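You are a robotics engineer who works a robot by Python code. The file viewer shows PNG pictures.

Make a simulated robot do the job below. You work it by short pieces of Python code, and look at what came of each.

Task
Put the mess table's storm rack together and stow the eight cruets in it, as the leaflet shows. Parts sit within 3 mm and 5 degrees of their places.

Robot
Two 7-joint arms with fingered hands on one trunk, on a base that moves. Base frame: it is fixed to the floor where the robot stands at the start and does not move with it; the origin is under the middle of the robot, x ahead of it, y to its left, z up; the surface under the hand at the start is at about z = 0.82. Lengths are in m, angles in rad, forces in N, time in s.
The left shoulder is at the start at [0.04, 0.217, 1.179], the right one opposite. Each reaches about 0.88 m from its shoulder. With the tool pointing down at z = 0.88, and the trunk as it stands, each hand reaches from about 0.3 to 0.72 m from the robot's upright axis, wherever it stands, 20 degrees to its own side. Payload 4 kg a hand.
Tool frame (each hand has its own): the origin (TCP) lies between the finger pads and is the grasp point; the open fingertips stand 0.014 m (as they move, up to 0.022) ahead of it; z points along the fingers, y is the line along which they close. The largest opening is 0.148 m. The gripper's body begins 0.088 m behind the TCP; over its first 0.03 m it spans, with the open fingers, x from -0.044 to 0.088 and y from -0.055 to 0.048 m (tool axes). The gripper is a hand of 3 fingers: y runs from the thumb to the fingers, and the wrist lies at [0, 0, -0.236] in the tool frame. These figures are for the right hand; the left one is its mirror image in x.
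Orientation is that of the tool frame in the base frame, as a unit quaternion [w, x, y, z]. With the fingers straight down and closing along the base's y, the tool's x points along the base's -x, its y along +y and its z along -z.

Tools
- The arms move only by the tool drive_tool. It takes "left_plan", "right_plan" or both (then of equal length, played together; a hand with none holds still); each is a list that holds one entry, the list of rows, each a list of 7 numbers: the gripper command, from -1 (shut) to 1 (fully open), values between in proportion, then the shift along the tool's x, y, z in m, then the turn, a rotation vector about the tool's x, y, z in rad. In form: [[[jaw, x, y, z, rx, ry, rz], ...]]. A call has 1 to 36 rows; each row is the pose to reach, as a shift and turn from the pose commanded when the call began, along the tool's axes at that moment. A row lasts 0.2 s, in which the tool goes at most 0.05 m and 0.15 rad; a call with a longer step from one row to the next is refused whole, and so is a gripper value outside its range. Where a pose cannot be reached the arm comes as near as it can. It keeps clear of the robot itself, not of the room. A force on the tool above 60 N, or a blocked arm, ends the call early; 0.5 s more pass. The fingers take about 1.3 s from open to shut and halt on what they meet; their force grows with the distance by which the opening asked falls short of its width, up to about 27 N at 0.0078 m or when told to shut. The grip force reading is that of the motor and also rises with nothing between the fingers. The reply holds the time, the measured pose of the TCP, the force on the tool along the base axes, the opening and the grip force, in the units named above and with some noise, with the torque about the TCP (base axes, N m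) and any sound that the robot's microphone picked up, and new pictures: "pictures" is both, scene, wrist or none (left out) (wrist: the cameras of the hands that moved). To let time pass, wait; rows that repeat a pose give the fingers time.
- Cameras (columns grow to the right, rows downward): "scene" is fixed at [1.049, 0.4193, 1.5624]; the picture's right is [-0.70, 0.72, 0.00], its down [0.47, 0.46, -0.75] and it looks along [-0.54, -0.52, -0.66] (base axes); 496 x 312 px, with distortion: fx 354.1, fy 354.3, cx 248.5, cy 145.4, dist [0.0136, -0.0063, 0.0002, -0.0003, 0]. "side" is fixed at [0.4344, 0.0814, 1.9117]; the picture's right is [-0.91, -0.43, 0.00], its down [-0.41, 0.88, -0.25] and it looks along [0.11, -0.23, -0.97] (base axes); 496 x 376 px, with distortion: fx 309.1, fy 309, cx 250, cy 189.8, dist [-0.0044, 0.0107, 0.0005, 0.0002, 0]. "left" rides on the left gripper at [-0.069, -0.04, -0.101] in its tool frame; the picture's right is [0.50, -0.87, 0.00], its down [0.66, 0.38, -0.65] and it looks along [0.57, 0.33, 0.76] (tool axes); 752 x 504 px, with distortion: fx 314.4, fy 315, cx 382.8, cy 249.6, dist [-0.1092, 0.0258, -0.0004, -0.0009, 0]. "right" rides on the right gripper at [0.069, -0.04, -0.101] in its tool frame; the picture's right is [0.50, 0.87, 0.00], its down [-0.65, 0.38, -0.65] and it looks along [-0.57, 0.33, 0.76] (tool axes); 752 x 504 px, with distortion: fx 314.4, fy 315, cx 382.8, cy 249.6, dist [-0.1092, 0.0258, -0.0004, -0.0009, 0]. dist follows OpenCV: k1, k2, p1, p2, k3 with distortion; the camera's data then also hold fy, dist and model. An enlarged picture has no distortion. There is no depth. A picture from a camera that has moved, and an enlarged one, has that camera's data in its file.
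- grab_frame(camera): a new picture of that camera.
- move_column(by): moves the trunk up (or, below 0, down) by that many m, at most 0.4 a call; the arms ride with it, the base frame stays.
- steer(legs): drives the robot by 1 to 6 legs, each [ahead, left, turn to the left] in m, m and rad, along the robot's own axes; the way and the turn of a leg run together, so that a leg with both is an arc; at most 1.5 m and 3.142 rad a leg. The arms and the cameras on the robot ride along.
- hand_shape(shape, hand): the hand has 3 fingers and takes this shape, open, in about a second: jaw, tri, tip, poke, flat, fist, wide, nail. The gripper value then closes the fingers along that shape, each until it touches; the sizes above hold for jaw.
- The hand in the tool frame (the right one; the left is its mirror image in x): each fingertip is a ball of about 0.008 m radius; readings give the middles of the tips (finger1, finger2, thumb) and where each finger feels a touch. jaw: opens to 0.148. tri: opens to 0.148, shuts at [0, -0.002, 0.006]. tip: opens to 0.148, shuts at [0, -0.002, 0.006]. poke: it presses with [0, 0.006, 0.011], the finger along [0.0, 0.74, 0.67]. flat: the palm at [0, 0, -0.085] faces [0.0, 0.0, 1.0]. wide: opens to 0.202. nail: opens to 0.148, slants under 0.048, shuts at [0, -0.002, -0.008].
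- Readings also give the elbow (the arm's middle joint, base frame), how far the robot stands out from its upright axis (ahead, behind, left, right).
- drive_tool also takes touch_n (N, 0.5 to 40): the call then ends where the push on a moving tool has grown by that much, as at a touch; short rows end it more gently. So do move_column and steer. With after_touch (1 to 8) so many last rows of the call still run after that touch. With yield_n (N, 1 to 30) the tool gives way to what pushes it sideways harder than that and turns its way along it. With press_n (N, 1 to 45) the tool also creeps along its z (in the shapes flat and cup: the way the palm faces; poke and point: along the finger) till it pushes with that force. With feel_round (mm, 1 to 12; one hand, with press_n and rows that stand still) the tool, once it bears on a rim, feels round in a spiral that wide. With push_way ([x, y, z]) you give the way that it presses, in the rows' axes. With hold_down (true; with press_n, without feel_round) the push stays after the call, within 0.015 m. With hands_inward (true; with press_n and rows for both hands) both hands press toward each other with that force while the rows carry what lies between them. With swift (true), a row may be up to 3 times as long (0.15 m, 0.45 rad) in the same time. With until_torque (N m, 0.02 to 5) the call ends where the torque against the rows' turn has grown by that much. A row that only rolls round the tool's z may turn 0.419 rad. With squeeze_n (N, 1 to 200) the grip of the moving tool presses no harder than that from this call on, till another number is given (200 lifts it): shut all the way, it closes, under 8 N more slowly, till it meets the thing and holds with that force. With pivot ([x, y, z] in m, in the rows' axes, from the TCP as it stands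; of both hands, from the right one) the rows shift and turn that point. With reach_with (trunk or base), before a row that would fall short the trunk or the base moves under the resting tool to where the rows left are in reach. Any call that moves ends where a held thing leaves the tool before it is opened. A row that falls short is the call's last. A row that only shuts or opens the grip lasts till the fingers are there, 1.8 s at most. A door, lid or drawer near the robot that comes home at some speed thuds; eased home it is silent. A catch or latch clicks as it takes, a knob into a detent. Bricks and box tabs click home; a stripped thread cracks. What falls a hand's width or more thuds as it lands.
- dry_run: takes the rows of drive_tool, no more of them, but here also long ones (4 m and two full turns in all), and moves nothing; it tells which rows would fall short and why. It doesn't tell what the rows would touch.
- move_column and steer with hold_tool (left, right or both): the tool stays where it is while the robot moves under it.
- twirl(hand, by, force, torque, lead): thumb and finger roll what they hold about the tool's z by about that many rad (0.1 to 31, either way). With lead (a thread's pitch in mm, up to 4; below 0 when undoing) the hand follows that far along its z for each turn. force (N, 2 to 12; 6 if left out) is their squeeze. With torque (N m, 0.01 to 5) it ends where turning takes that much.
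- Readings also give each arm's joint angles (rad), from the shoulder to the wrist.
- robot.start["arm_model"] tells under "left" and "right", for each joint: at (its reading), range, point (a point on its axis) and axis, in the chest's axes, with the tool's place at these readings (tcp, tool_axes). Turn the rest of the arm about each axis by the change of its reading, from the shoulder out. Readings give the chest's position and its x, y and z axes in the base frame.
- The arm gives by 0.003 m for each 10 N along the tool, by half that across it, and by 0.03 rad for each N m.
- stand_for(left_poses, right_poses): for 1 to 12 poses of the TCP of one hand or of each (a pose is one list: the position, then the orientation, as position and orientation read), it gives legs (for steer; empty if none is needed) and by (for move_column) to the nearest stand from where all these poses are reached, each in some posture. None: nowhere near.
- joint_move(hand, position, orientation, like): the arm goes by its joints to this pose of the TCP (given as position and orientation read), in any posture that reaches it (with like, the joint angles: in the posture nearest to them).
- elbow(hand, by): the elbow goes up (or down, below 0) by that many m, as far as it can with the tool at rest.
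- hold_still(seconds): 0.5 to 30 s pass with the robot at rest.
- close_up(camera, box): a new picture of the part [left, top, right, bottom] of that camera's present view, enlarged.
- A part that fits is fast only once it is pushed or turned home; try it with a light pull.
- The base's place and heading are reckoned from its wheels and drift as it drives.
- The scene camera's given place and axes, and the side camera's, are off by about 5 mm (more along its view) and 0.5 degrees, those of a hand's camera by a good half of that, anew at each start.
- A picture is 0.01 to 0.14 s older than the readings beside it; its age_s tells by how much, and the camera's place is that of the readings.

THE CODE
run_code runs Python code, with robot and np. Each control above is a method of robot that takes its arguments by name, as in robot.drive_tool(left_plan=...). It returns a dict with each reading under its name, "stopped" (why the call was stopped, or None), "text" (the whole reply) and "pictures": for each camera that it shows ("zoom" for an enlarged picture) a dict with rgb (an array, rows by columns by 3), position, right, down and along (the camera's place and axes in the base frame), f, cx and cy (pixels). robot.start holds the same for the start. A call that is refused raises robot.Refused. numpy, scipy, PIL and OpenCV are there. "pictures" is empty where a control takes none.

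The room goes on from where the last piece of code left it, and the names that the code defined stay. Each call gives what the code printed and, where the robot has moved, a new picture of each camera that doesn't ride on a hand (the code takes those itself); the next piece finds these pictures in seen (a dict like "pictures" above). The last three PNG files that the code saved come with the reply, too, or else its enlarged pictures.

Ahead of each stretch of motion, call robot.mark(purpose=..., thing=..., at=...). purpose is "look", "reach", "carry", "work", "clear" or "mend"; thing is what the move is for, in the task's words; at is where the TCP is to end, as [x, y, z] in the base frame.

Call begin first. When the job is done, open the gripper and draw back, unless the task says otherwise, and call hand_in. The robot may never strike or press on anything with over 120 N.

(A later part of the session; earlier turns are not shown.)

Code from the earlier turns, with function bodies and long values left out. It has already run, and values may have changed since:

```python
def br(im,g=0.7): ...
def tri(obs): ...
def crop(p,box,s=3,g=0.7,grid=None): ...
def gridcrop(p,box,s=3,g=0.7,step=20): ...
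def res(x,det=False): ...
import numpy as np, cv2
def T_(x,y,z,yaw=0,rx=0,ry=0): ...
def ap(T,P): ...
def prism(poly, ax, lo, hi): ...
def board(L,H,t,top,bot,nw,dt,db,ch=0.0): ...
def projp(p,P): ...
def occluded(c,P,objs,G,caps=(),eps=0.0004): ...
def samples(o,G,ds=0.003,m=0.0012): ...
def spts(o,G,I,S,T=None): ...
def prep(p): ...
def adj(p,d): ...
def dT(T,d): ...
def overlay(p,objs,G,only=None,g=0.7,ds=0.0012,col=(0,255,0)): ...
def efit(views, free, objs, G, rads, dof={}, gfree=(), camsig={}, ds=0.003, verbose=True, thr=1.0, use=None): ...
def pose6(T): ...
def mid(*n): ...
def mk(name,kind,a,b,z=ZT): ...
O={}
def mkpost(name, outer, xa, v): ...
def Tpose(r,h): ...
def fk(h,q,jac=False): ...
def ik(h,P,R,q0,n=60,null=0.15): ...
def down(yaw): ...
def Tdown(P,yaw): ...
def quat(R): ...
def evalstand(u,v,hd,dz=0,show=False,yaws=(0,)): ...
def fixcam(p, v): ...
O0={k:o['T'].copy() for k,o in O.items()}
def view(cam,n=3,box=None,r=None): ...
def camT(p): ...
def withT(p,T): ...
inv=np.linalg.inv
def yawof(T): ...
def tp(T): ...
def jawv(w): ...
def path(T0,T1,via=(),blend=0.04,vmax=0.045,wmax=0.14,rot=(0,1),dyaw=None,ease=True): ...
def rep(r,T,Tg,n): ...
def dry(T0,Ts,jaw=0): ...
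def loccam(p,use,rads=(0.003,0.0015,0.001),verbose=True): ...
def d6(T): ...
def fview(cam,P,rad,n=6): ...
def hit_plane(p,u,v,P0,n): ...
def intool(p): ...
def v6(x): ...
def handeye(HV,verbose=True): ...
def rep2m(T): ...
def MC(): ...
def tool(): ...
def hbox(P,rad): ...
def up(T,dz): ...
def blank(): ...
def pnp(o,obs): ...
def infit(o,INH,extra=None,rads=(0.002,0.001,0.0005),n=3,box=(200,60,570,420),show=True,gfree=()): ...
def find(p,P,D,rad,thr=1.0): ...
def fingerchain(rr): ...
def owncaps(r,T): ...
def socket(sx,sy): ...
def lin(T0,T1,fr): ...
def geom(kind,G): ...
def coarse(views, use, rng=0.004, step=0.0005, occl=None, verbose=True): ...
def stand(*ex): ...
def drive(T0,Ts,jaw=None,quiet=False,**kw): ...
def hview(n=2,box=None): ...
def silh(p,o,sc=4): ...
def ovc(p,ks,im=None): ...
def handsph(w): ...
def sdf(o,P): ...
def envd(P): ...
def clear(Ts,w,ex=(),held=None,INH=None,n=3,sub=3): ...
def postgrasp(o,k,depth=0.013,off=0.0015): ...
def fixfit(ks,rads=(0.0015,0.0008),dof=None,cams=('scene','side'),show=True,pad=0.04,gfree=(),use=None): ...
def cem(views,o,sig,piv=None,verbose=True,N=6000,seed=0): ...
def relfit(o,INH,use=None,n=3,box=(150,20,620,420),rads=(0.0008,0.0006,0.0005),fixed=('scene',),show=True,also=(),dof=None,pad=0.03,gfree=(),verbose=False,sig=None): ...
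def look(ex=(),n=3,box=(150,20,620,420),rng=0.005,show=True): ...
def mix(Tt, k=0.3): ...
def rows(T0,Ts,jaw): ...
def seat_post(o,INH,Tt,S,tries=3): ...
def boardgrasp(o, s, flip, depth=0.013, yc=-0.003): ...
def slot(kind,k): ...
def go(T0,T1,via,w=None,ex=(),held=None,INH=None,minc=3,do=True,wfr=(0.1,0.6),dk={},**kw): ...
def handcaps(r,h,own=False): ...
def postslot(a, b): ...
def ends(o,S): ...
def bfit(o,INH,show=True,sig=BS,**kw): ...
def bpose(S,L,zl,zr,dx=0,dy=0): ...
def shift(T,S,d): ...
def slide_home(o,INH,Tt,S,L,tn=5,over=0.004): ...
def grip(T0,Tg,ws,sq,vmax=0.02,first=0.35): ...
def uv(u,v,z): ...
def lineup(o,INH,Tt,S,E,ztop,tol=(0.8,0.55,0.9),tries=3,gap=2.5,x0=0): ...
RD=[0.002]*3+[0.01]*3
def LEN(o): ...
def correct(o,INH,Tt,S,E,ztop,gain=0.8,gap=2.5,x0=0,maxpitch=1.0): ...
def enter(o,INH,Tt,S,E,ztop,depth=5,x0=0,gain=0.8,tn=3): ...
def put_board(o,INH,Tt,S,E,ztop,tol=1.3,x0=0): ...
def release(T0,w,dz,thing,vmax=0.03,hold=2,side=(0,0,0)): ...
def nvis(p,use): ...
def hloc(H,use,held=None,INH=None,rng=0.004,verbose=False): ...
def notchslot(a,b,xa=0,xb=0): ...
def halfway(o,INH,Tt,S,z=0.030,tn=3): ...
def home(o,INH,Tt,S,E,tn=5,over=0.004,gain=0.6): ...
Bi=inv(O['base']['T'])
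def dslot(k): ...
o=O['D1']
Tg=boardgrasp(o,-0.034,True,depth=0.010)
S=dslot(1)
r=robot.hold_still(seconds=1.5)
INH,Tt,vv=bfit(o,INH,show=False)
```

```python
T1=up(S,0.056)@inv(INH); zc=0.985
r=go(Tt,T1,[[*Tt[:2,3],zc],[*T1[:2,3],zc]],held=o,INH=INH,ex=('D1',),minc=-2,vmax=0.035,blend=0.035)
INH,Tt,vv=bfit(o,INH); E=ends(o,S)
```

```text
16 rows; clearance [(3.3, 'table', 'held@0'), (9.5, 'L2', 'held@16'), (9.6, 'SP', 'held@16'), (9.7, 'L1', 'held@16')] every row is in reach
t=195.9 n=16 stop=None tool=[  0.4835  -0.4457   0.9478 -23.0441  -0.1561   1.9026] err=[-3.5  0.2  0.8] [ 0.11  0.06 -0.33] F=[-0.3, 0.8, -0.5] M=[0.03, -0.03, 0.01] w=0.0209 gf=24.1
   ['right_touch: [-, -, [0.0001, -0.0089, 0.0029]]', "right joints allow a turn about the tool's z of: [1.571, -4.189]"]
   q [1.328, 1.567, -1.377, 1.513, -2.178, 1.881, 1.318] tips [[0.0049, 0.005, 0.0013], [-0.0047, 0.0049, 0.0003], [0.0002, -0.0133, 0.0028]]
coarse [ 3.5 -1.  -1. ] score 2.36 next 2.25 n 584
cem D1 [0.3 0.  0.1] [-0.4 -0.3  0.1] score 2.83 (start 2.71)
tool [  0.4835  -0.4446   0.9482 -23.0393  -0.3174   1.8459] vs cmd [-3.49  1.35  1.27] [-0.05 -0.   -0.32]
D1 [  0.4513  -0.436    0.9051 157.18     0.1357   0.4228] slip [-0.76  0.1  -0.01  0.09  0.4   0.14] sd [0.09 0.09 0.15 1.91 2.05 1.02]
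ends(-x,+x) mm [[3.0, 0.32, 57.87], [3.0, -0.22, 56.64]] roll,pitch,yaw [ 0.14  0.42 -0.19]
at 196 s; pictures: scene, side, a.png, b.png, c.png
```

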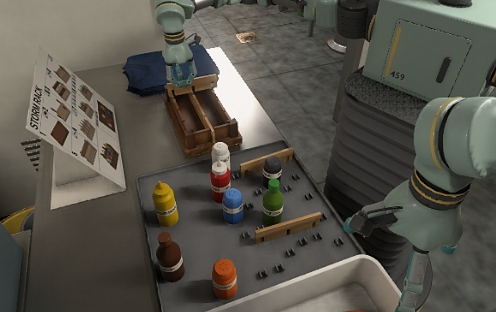

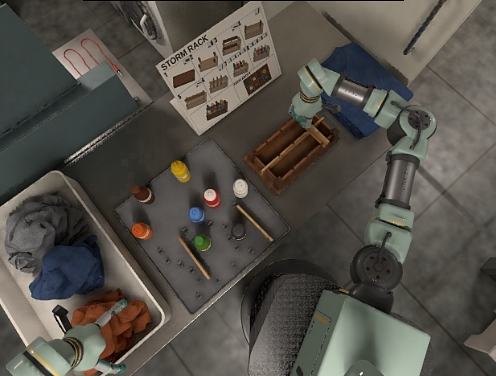

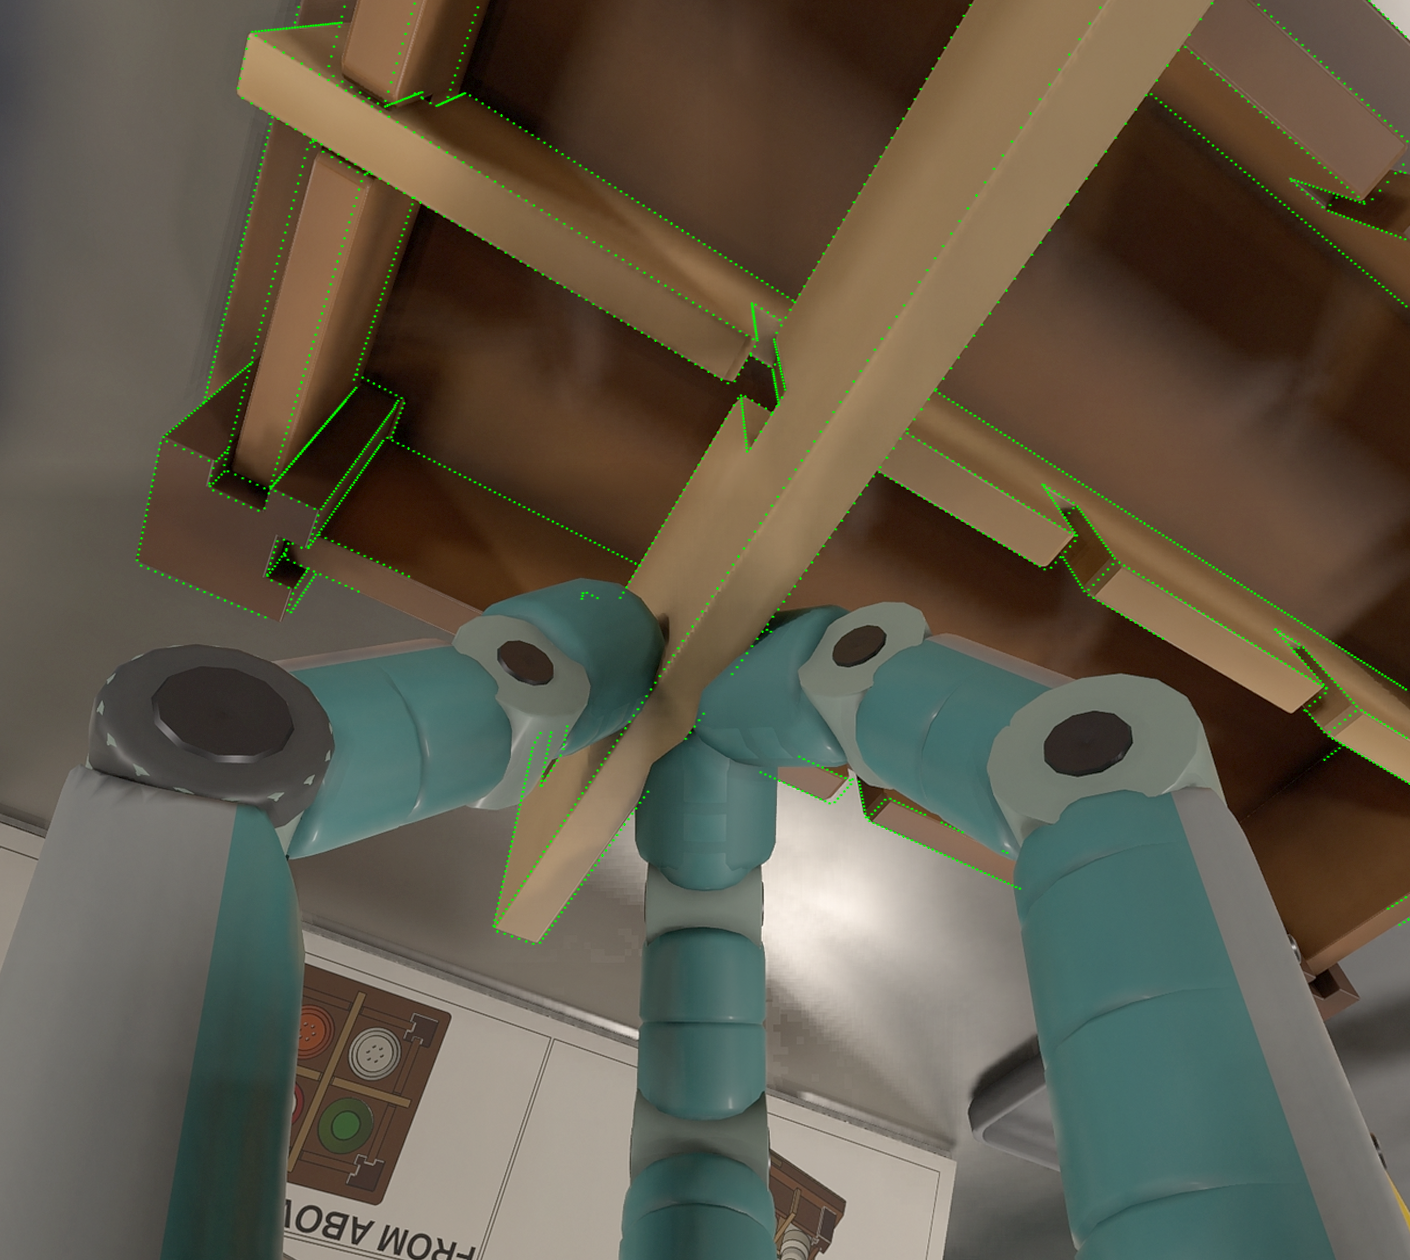

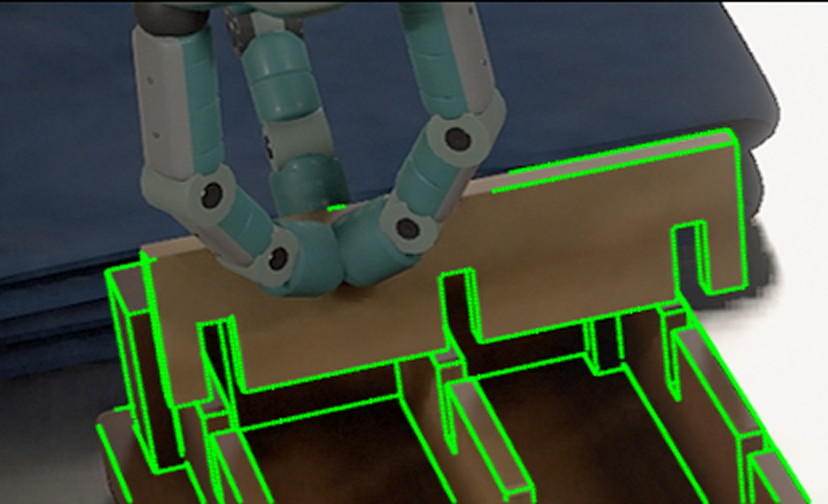

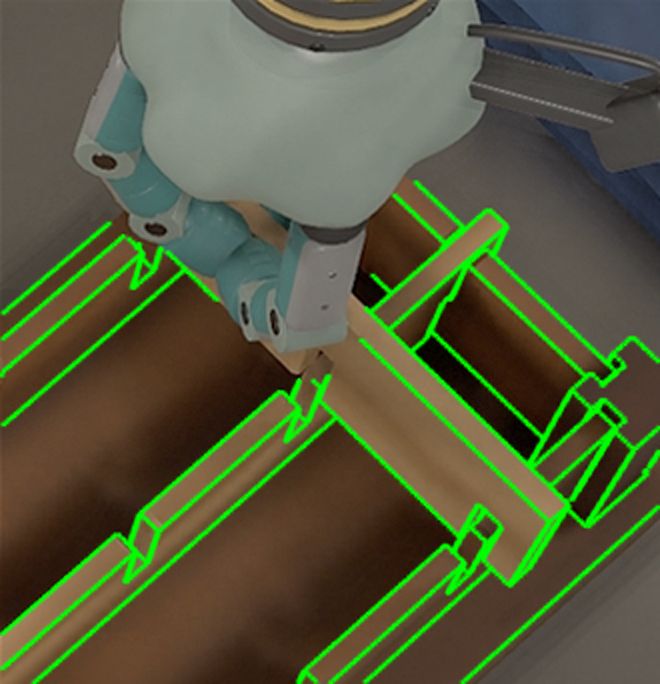

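```python
S2=S@T_(0.0010,0,0,0)
INH,Tt,E=halfway(o,INH,Tt,S2); E=ends(o,S); blank()
```

```text
t=197.5 n=6 stop=None tool=[  0.487   -0.4478   0.9191 -23.0344  -0.1096   2.0081] err=[ 1.3 -2.4 -1.6] [-0.08 -0.18 -0.19] F=[-0.2, -0.3, -1.5] M=[0.01, -0.02, -0.02] w=0.0208 gf=24.1
   ['right_touch: [-, -, [0.0, -0.0086, 0.0028]]', "right joints allow a turn about the tool's z of: [1.571, -4.363]"]
   q [1.276, 1.548, -1.405, 1.485, -2.122, 1.772, 1.36] tips [[0.0049, 0.005, 0.0013], [-0.0047, 0.0049, 0.0003], [0.0002, -0.0133, 0.0028]]
coarse [-1.  1.  0.] score 2.61 next 2.37 n 531
cem D1 [-0.2  0.2 -0.3] [-0.1  0.   0. ] score 2.81 (start 2.77)
tool [  0.4863  -0.4463   0.921  -23.0069  -0.0988   1.9902] vs cmd [ 0.66 -0.92  0.33] [-0.07 -0.19 -0.16]
D1 [  0.4539  -0.4376   0.878  157.2111   0.0678   0.1669] slip [ 0.09  0.03 -0.09  0.08 -0.04  0.  ] sd [0.09 0.09 0.14 1.95 2.08 1.04]
ends(-x,+x) mm [[-1.01, 0.75, 30.37], [-1.01, 0.3, 29.88]] roll,pitch,yaw [ 0.07  0.17 -0.16]
ends(-x,+x) mm [[-0.01, 0.75, 30.37], [-0.01, 0.3, 29.88]] roll,pitch,yaw [ 0.07  0.17 -0.16]
at 198 s; pictures: scene, side, a.png
```

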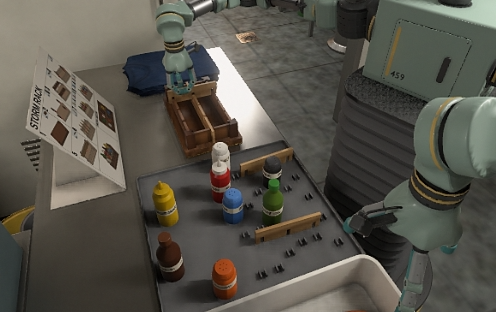

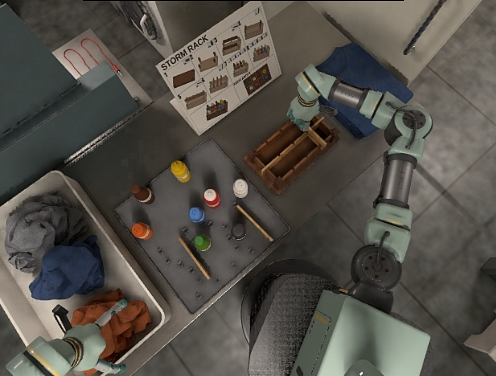

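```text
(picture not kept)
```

```python
INH,Tt,E=home(o,INH,Tt,S,E,tn=4,over=0.001)
```

```text
t=199.6 n=9 stop=None tool=[  0.4862  -0.4483   0.8897 -23.047   -0.1157   1.9953] err=[-0.2 -2.3 -0.2] [-0.02  0.01 -0.04] F=[0.4, -1.0, 1.3] M=[-0.02, -0.03, -0.01] w=0.0208 gf=24.3
   ['right_touch: [-, -, [0.0003, -0.0087, 0.0026]]', "right joints allow a turn about the tool's z of: [1.571, -4.363]"]
   q [1.213, 1.536, -1.435, 1.47, -2.063, 1.648, 1.41] tips [[0.0049, 0.005, 0.0013], [-0.0047, 0.0049, 0.0003], [0.0002, -0.0133, 0.0028]]
coarse [ 0.5  0.5 -1. ] score 2.50 next 2.23 n 427
cem D1 [ 0.1  0.1 -0.2] [ 0.2  0.2 -0.3] score 2.83 (start 2.60)
tool [  0.4858  -0.4468   0.8911 -23.0242  -0.2351   2.0234] vs cmd [-0.65 -0.75  1.17] [-0.14  0.03 -0.02]
D1 [  0.4532  -0.4378   0.8481 156.9148   0.1841  -0.1335] slip [ 0.23 -0.26  0.12 -0.02 -0.32 -0.28] sd [0.1  0.1  0.15 2.08 2.37 1.22]
ends(-x,+x) mm [[0.51, 1.65, 0.1], [0.51, 0.33, 0.49]] roll,pitch,yaw [ 0.18 -0.13 -0.45]
at 200 s; pictures: scene, side, a.png, b.png, c.png
```

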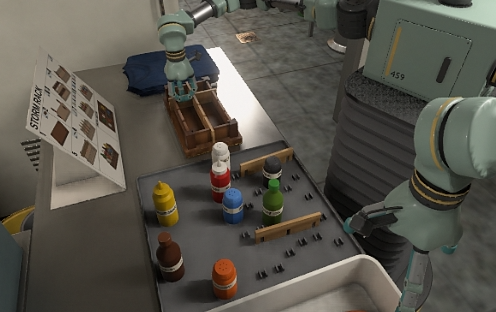

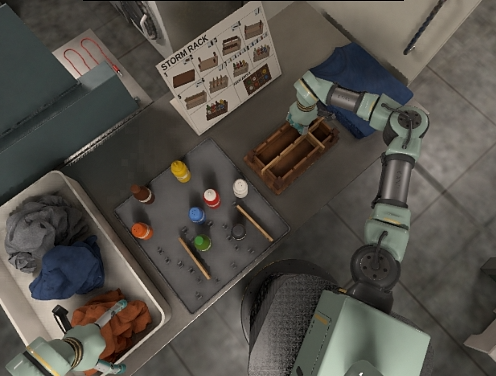

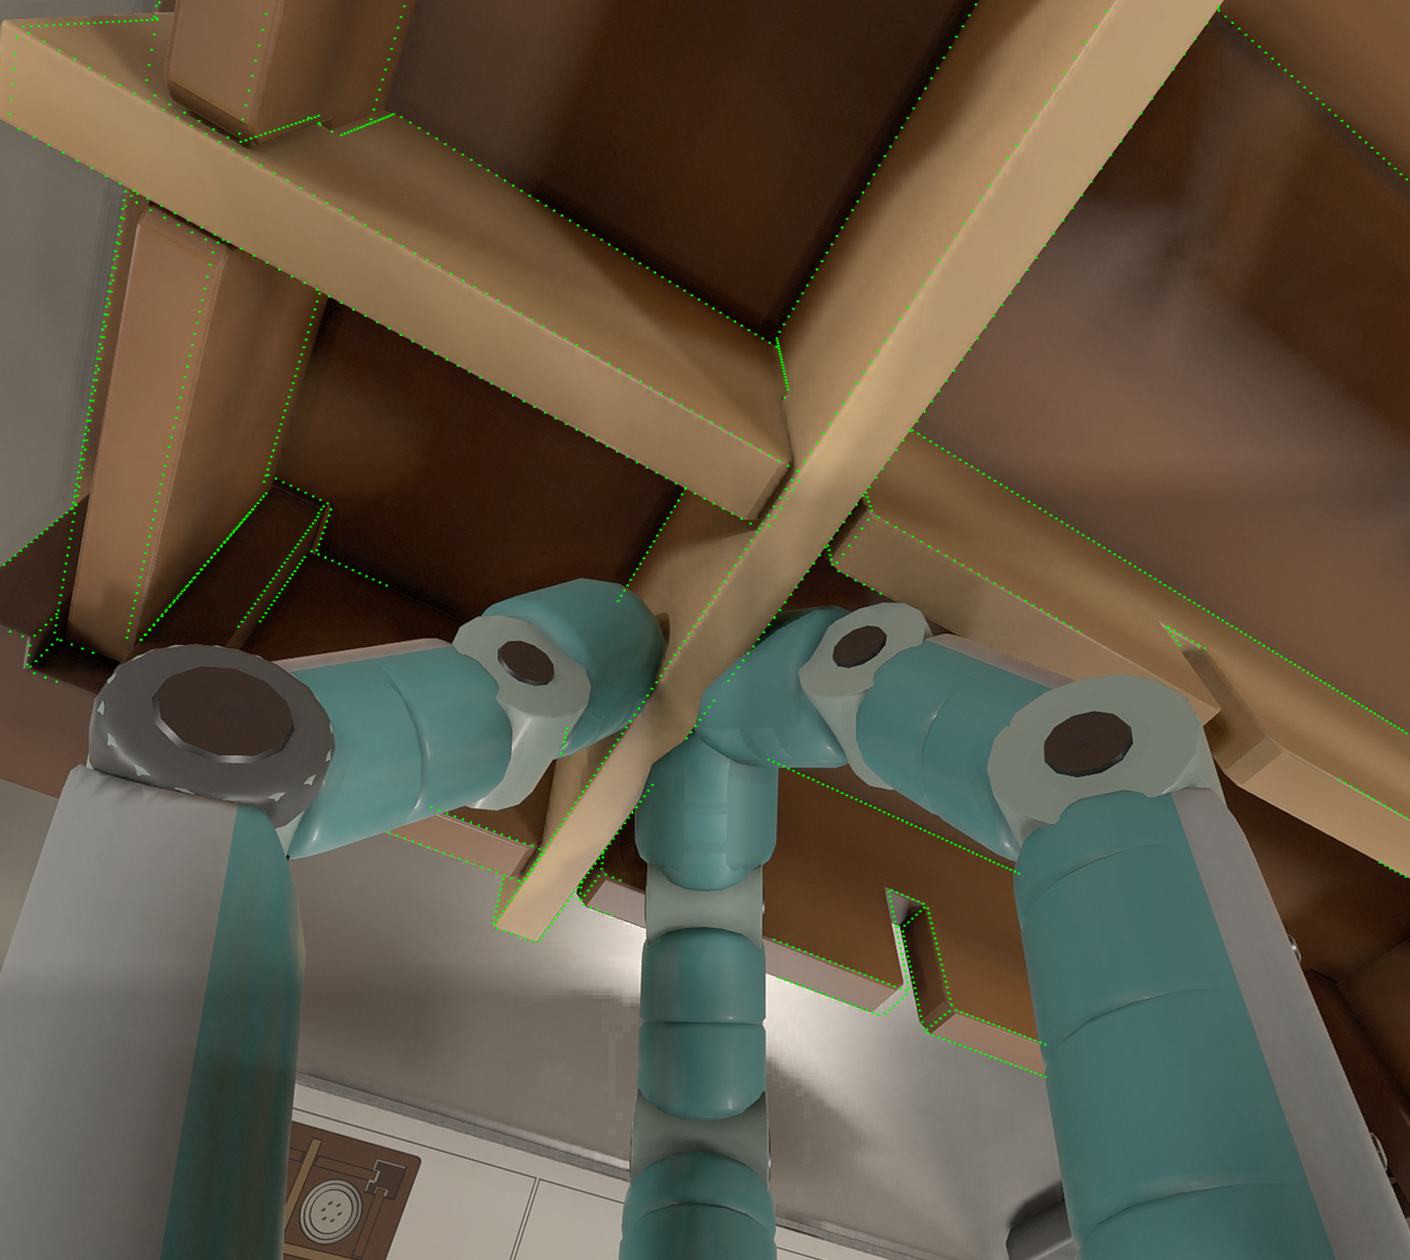

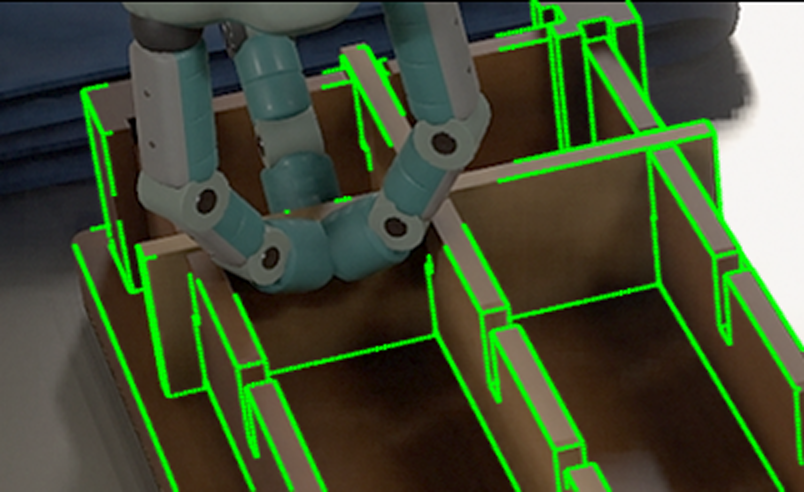

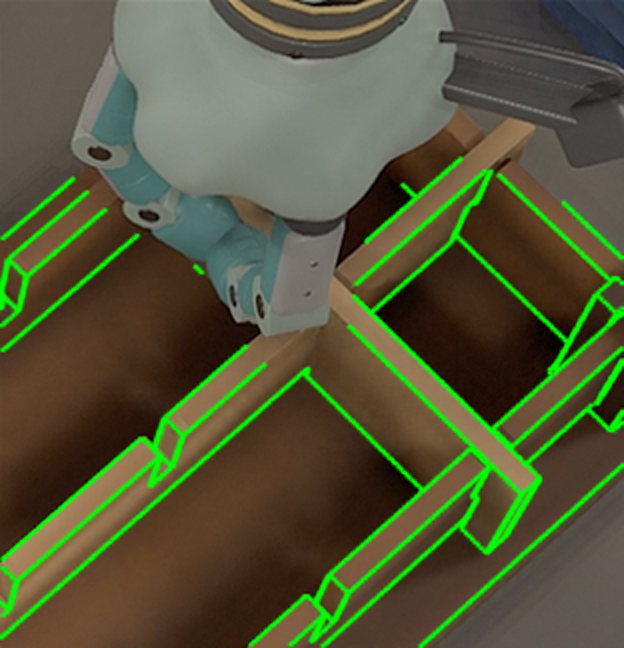

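```python
def release2(T0,thing,dz=0.04):
    T1=up(T0,dz); robot.mark(purpose='clear',thing=thing,at=T1[:3,3].tolist())
    Z=[0.001,0.004,0.012,0.026,dz-0.004,dz]; W=[0.011,0.018,0.022,0.027,0.030,0.030]
    return drive(T0,[up(T0,z) for z in Z],[jawv(w) for w in W],quiet=True,squeeze_n=200)
r=release2(Tt,'cross divider')
Tt,h=look()
vv=fixfit(['D1','L1','L2','SP'],dof={k:RD for k in ['D1','L1','L2','SP']})
for k in ['D1','L1','L2','SP']: print(k, (Bi@O[k]['T'])[:3,3].round(4)*1000, pose6(Bi@O[k]['T'])[3:].round(2))
```

```text
coarse [-1.  -0.5  2. ] score 2.68 next 2.43 n 650
tool [  0.4867  -0.4465   0.9288 -23.0497  -0.0388   1.9139] vs cmd [ 0.9  0.3 -2.2]
D1/scene n307 0.07 | D1/side n222 0.08 | L1/scene n334 0.13 | L1/side n321 0.09 | L2/scene n305 0.18 | L2/side n421 0.14 | SP/scene n418 0.09 | SP/side n498 0.10
D1 [68.3  1.2  0.7] [-89.88  -0.03  -0.08]
L1 [ 0.3 68.3  0.7] [ 0.21  0.15 -0.11]
L2 [  0.7 -67.4   0.6] [ 0.19 -0.11 -0.18]
SP [0.6 0.2 0.7] [ 0.3  -0.08 -0.11]
at 201 s; pictures: scene, side, a.png, b.png, c.png
```

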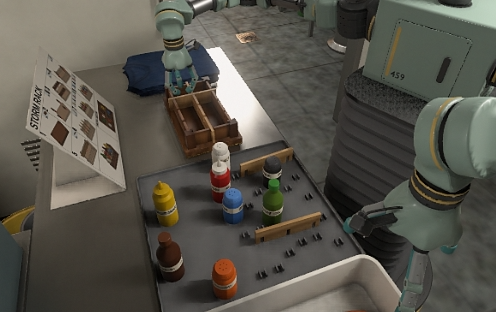

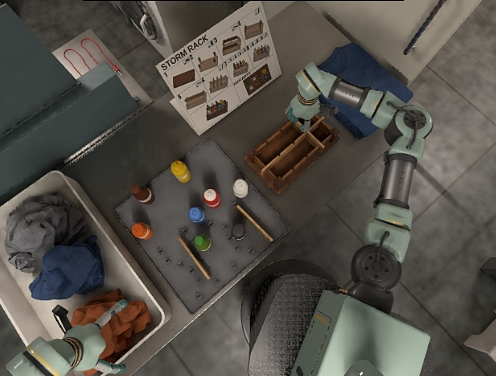

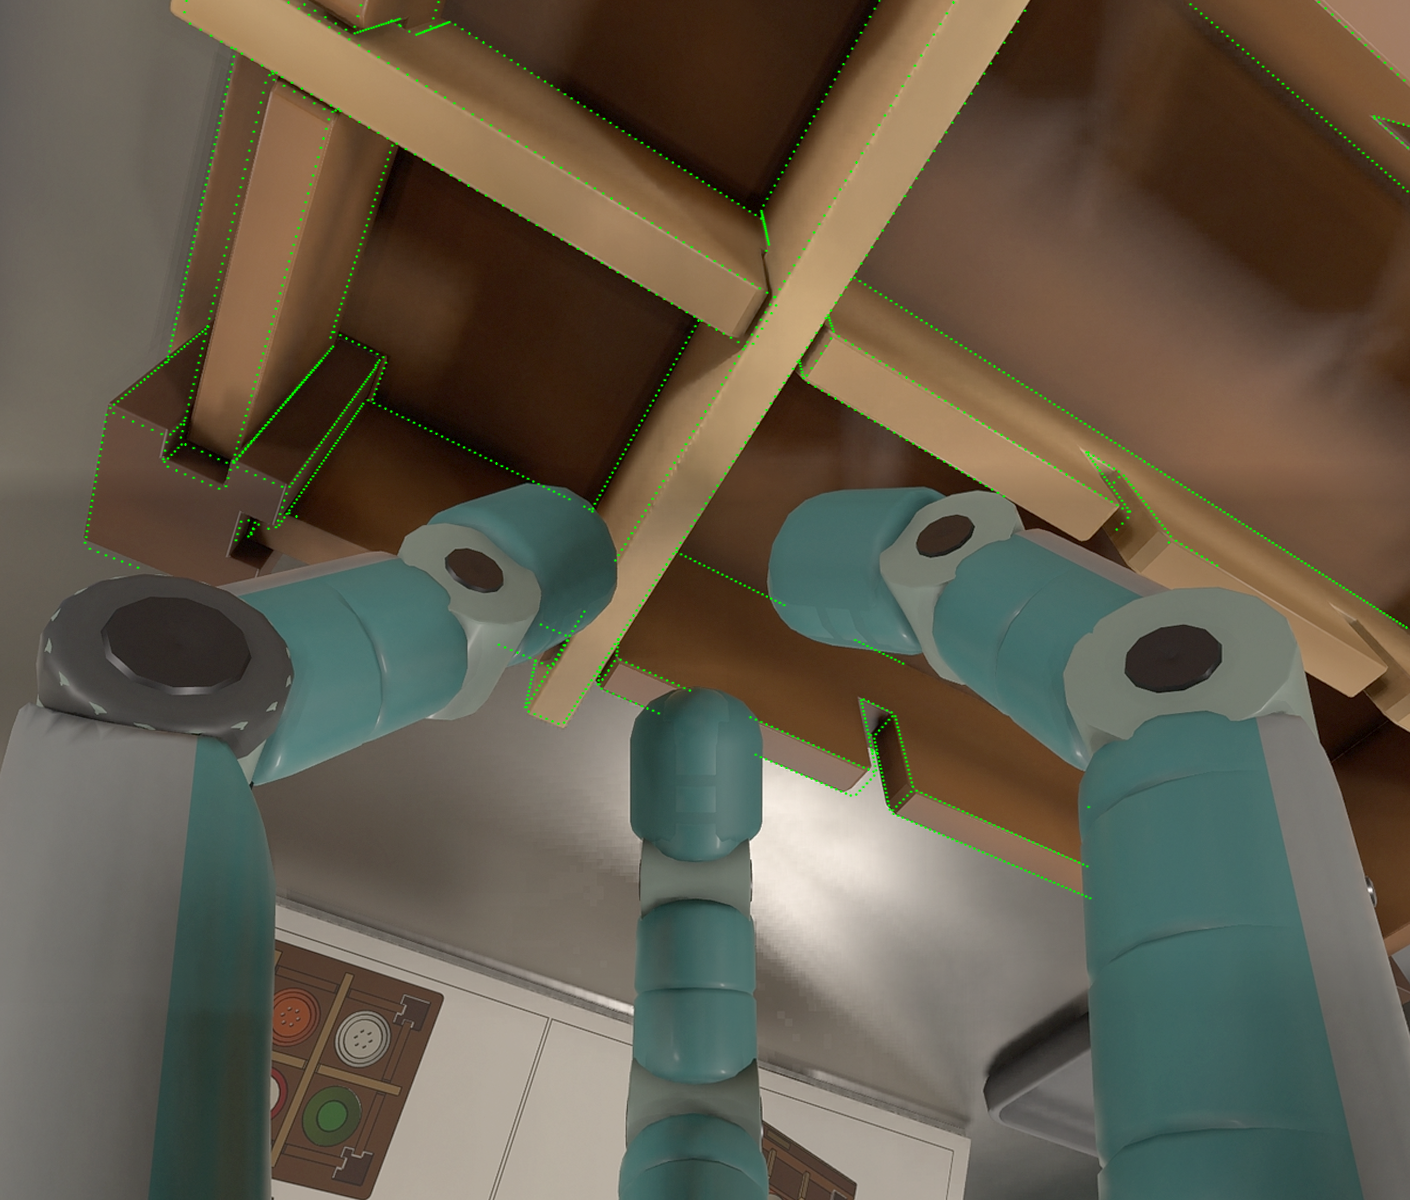

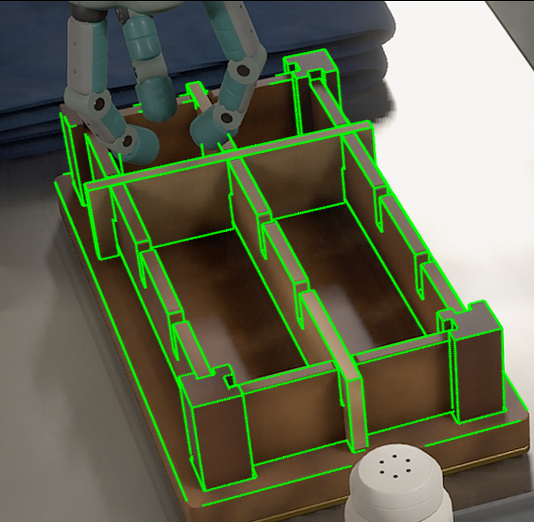

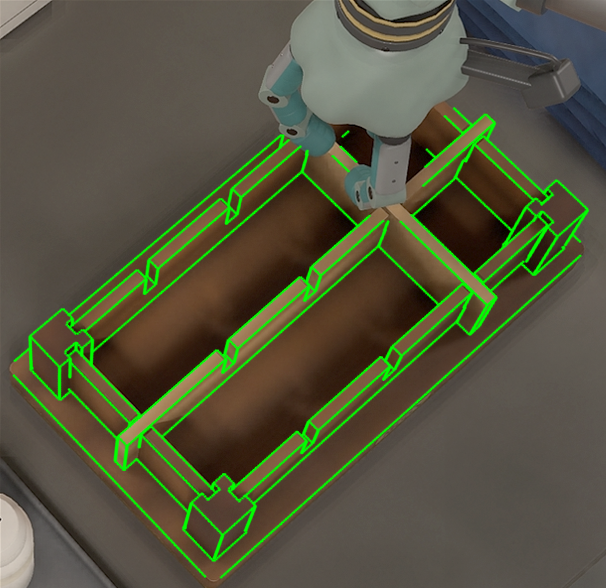

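```python
Tg3=boardgrasp(O['D3'],0.033,True,depth=0.011)
go(Tt,up(Tg3,0.026),[[*Tt[:2,3],1.0],[*Tg3[:2,3],1.0]],w=0.030,rot=(0.05,0.8),blend=0.05,do=False)
print(robot.dry_run(right_plan=[rows(Tt,[up(Tg3,0.1),Tg3],0)])['text'])
o=O['D2']; Tg=boardgrasp(o,-0.033,True,depth=0.011); T1=up(Tg,0.026)
print(tp(Tg), clear([up(Tg,0.05),Tg],0.028,ex=('D2',),n=3))
robot.mark(purpose='reach',thing='cross divider',at=Tg[:3,3].tolist())
r=go(Tt,T1,[[*Tt[:2,3],0.955],[Tg[0,3]-0.002,Tg[1,3]-0.006,0.955]],w=0.028,rot=(0.05,0.8),blend=0.05)
Tt,h=look()
```

```text
19 rows; clearance [(9.4, 'D3', 'f2tip@19'), (19.8, 'L1', 'f2tip@0'), (20.2, 'oil', 'thmid@19'), (20.3, 'D1', 'f2tip@0')] every row is in reach
every row is in reach
right fingertips at the last pose, as now bent (base frame): [[0.579, 0.163, 0.863], [0.611, 0.147, 0.863], [0.581, 0.126, 0.862]]
[  0.5194  -0.0703   0.8685 -20.0223   0.       0.    ] [(5.4, 'pepper', 'f1mid@1'), (26.5, 'table', 'f1tip@1'), (45.2, 'ketch', 'f2prox@1')]
12 rows; clearance [(9.1, 'D2', 'f1tip@12'), (9.8, 'pepper', 'f1tip@12'), (19.8, 'L1', 'f2tip@0'), (20.3, 'D1', 'f2tip@0')] every row is in reach
t=204.3 n=12 stop=None tool=[  0.519   -0.0698   0.8938 -19.728   -0.1945   0.2949] err=[-0.4  0.5 -0.7] [-0.19  0.3   0.29] F=[-0.6, -0.5, -0.2] M=[-0.01, -0.03, 0.0] w=0.0276 gf=0.0
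   ["right joints allow a turn about the tool's z of: [0.873, -5.934]"]
   q [1.218, 0.988, -1.37, 2.243, -2.435, 1.979, 2.496] tips [[0.0193, 0.011, 0.006], [-0.0192, 0.0116, 0.0057], [0.0004, -0.0224, 0.0064]]
coarse [ 1.  -0.5 -0.5] score 3.14 next 3.07 n 146
tool [  0.5181  -0.0698   0.8958 -19.8762  -0.0575   0.0362] vs cmd [-1.3  0.5  1.3]
at 204 s; pictures: scene, side, a.png
```

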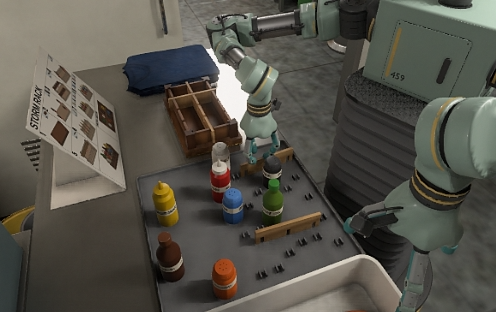

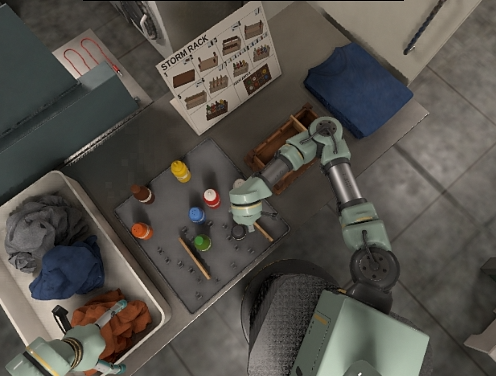

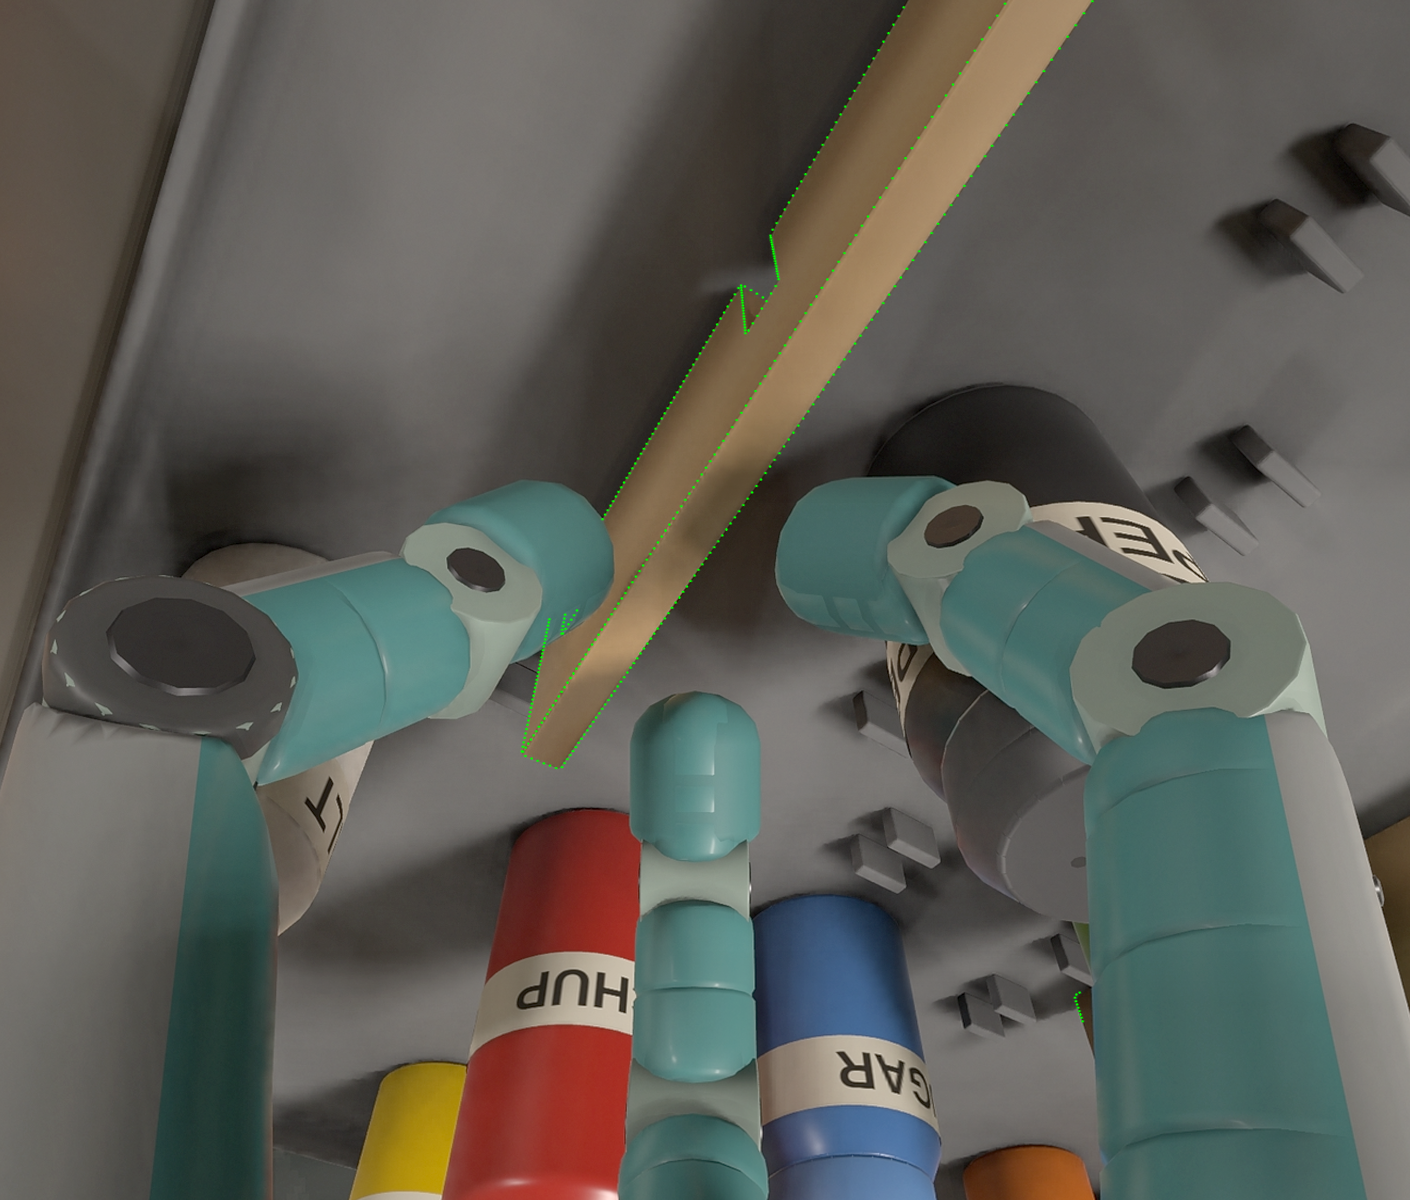

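```python
r=grip(mix(Tt,0.4),Tg,[0.021,0.014,0.004],24)
Tt=Tg.copy(); INH=inv(Tt)@o['T']
INH,Tt,vv=bfit(o,INH); print((INH[:3,3]*1000).round(1)); blank()
```

```text
t=206.8 n=7 stop=None tool=[  0.5212  -0.0706   0.8675 -19.7894  -0.1101   0.2201] err=[ 1.8 -0.3 -1. ] [-0.11  0.22  0.23] F=[-0.2, -0.3, 0.6] M=[0.02, -0.01, -0.02] w=0.0183 gf=23.8
   ['right_mean force: [0.6, 0.45, -0.11]', 'right_touch: [-, -, [-0.0004, -0.0081, 0.0033]]', "right joints allow a turn about the tool's z of: [0.873, -5.934]"]
   q [1.155, 0.981, -1.384, 2.213, -2.475, 1.923, 2.503] tips [[0.0055, 0.006, 0.0004], [-0.0048, 0.0059, 0.0007], [-0.0003, -0.0127, 0.0037]]
no reference in view
cem D2 [-1.5 -0.3  0.9] [ 1.2 -0.8  0.3] score 2.82 (start 2.13)
tool [  0.52    -0.0707   0.8689 -19.8428  -0.0188   0.0809] vs cmd [ 0.63 -0.42  0.39] [-0.02  0.08  0.18]
D2 [  0.4872  -0.0619   0.8269 160.4451  -1.3979   0.4544] slip [ 0.78 -0.19  0.2  -1.44  0.52  0.29] sd [0.35 0.29 0.46 2.5  2.57 1.65]
[33.8 -2.8 42.1]
at 207 s; pictures: scene, side, b.png, c.png, a.png
```

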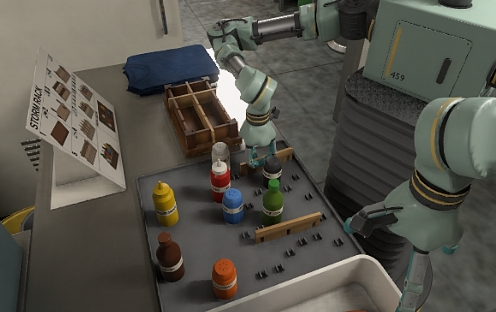

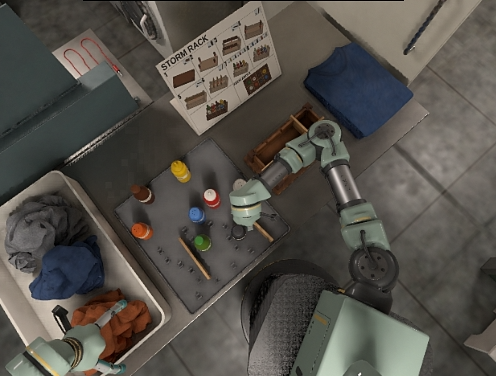

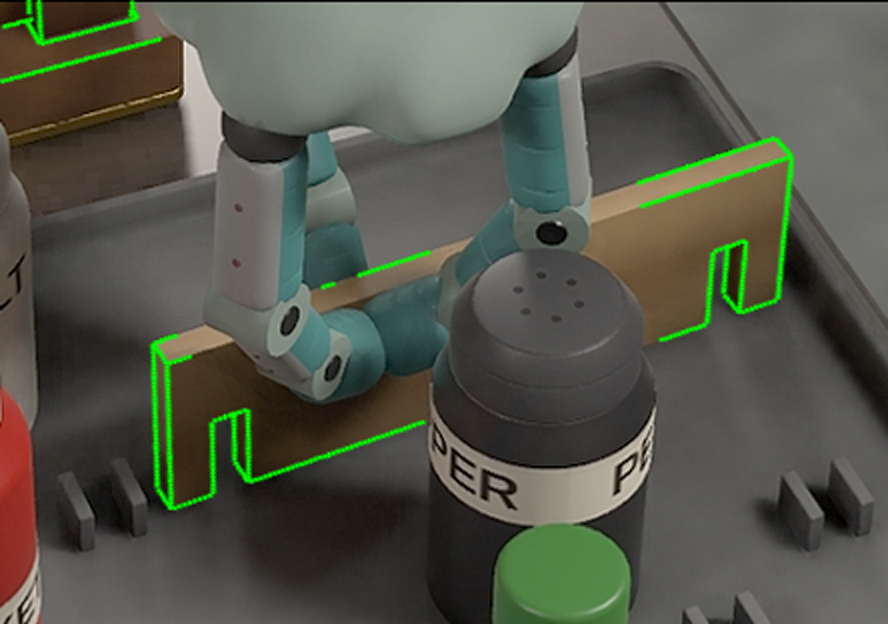

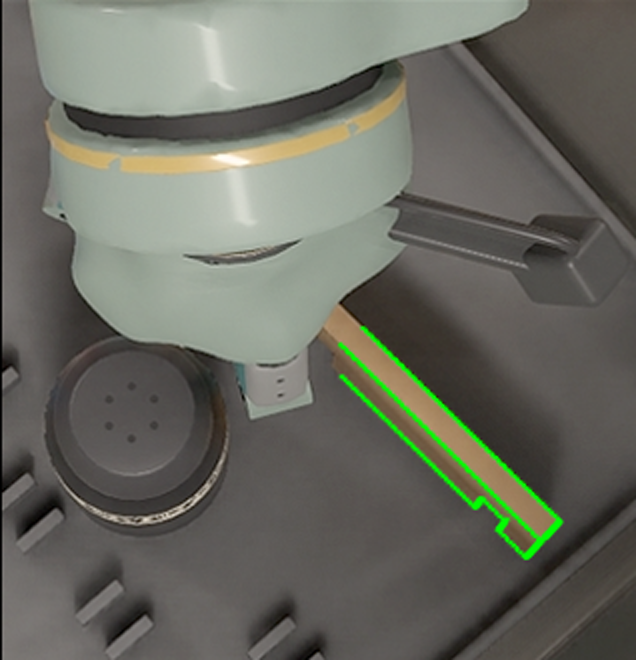

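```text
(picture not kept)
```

```python
S=dslot(0)
robot.mark(purpose='carry',thing='cross divider',at=(S@inv(INH))[:3,3].tolist())
Rs=np.eye(4); from scipy.spatial.transform import Rotation as Rot
def presag(INH,deg=1.2):
    # expected elastic sag about the grip point
    piv=np.array([0,-0.003,0.002]); sg=np.sign(INH[0,3]); R=Rot.from_rotvec([0,-sg*np.radians(deg),0]).as_matrix()
    M=np.eye(4); M[:3,:3]=R; M[:3,3]=piv-R@piv; return M@INH
I2=presag(INH); print(pose6(Tt@I2).round(4)); INH=I2
T1=up(S,0.056)@inv(INH); zc=0.985
r=go(Tt,T1,[[Tt[0,3]-0.003,Tt[1,3]-0.005,zc],[*T1[:2,3],zc]],held=o,INH=INH,ex=('D2',),minc=-3,vmax=0.035,blend=0.035)
INH,Tt,vv=bfit(o,INH); E=ends(o,S)
```

```text
[  0.488   -0.0622   0.8262 160.4461  -1.3918   1.6543]
15 rows; clearance [(-3.2, 'table', 'held@0'), (5.6, 'pepper', 'f1mid@0'), (9.4, 'L1', 'held@15'), (9.5, 'L2', 'held@15')] every row is in reach
Traceback (most recent call last):
  File "code86", line 10, in <module>
    r=go(Tt,T1,[[Tt[0,3]-0.003,Tt[1,3]-0.005,zc],[*T1[:2,3],zc]],held=o,INH=INH,ex=('D2',),minc=-3,vmax=0.035,blend=0.035)
  File "code48", line 8, in go
    assert c[0][0]>=minc and d.startswith('every'), 'not driven'
           ^^^^^^^^^^^^^^^^^^^^^^^^^^^^^^^^^^^^^^^
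AssertionError: not driven
at 207 s; pictures: scene, side
```

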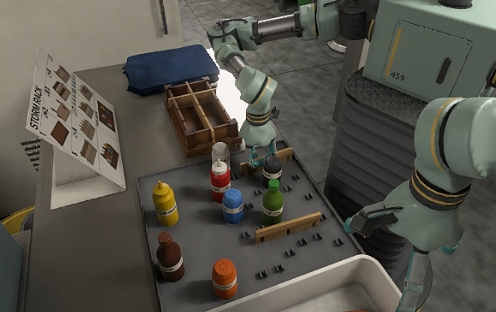

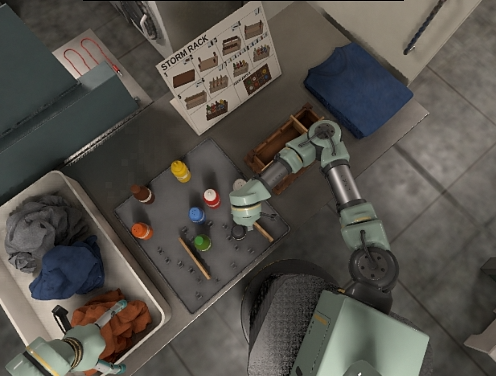

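```python
r=go(Tt,T1,[[Tt[0,3]-0.003,Tt[1,3]-0.005,zc],[*T1[:2,3],zc]],held=o,INH=INH,ex=('D2',),minc=-4,vmax=0.035,blend=0.035)
INH,Tt,vv=bfit(o,INH); E=ends(o,S)
```

```text
15 rows; clearance [(-3.2, 'table', 'held@0'), (5.6, 'pepper', 'f1mid@0'), (9.4, 'L1', 'held@15'), (9.5, 'L2', 'held@15')] every row is in reach
t=210.2 n=15 stop=None tool=[  0.5141  -0.3843   0.9444 -22.7458  -0.629    2.1832] err=[ 0.7  0.5 -1.1] [0.04 0.04 0.19] F=[-0.6, -0.1, -1.3] M=[0.01, -0.01, -0.01] w=0.0171 gf=23.3
   ['right_touch: [-, -, [0.0001, -0.008, 0.0039]]', "right joints allow a turn about the tool's z of: [1.396, -4.538]"]
   q [1.325, 1.489, -1.353, 1.649, -2.224, 1.927, 1.503] tips [[0.0055, 0.006, 0.0004], [-0.0048, 0.0059, 0.0007], [-0.0001, -0.0119, 0.0036]]
coarse [ 0.5 -1.5 -1. ] score 2.90 next 2.56 n 555
cem D2 [ 0.4  0.3 -0.3] [-0.1 -0.2  0.4] score 2.80 (start 2.63)
tool [  0.5129  -0.3835   0.9463 -22.7878  -0.6594   2.2681] vs cmd [-0.54  1.27  0.79] [0.01 0.13 0.15]
D2 [  0.4802  -0.3738   0.9043 157.8387   0.0129   0.2449] slip [-0.37 -0.18 -0.42 -0.03  0.36  0.34] sd [0.08 0.09 0.13 1.86 1.93 0.96]
ends(-x,+x) mm [[0.7, -1.74, 56.8], [0.7, -0.31, 56.08]] roll,pitch,yaw [0.01 0.24 0.49]
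at 210 s; pictures: scene, side, a.png, b.png, c.png
```

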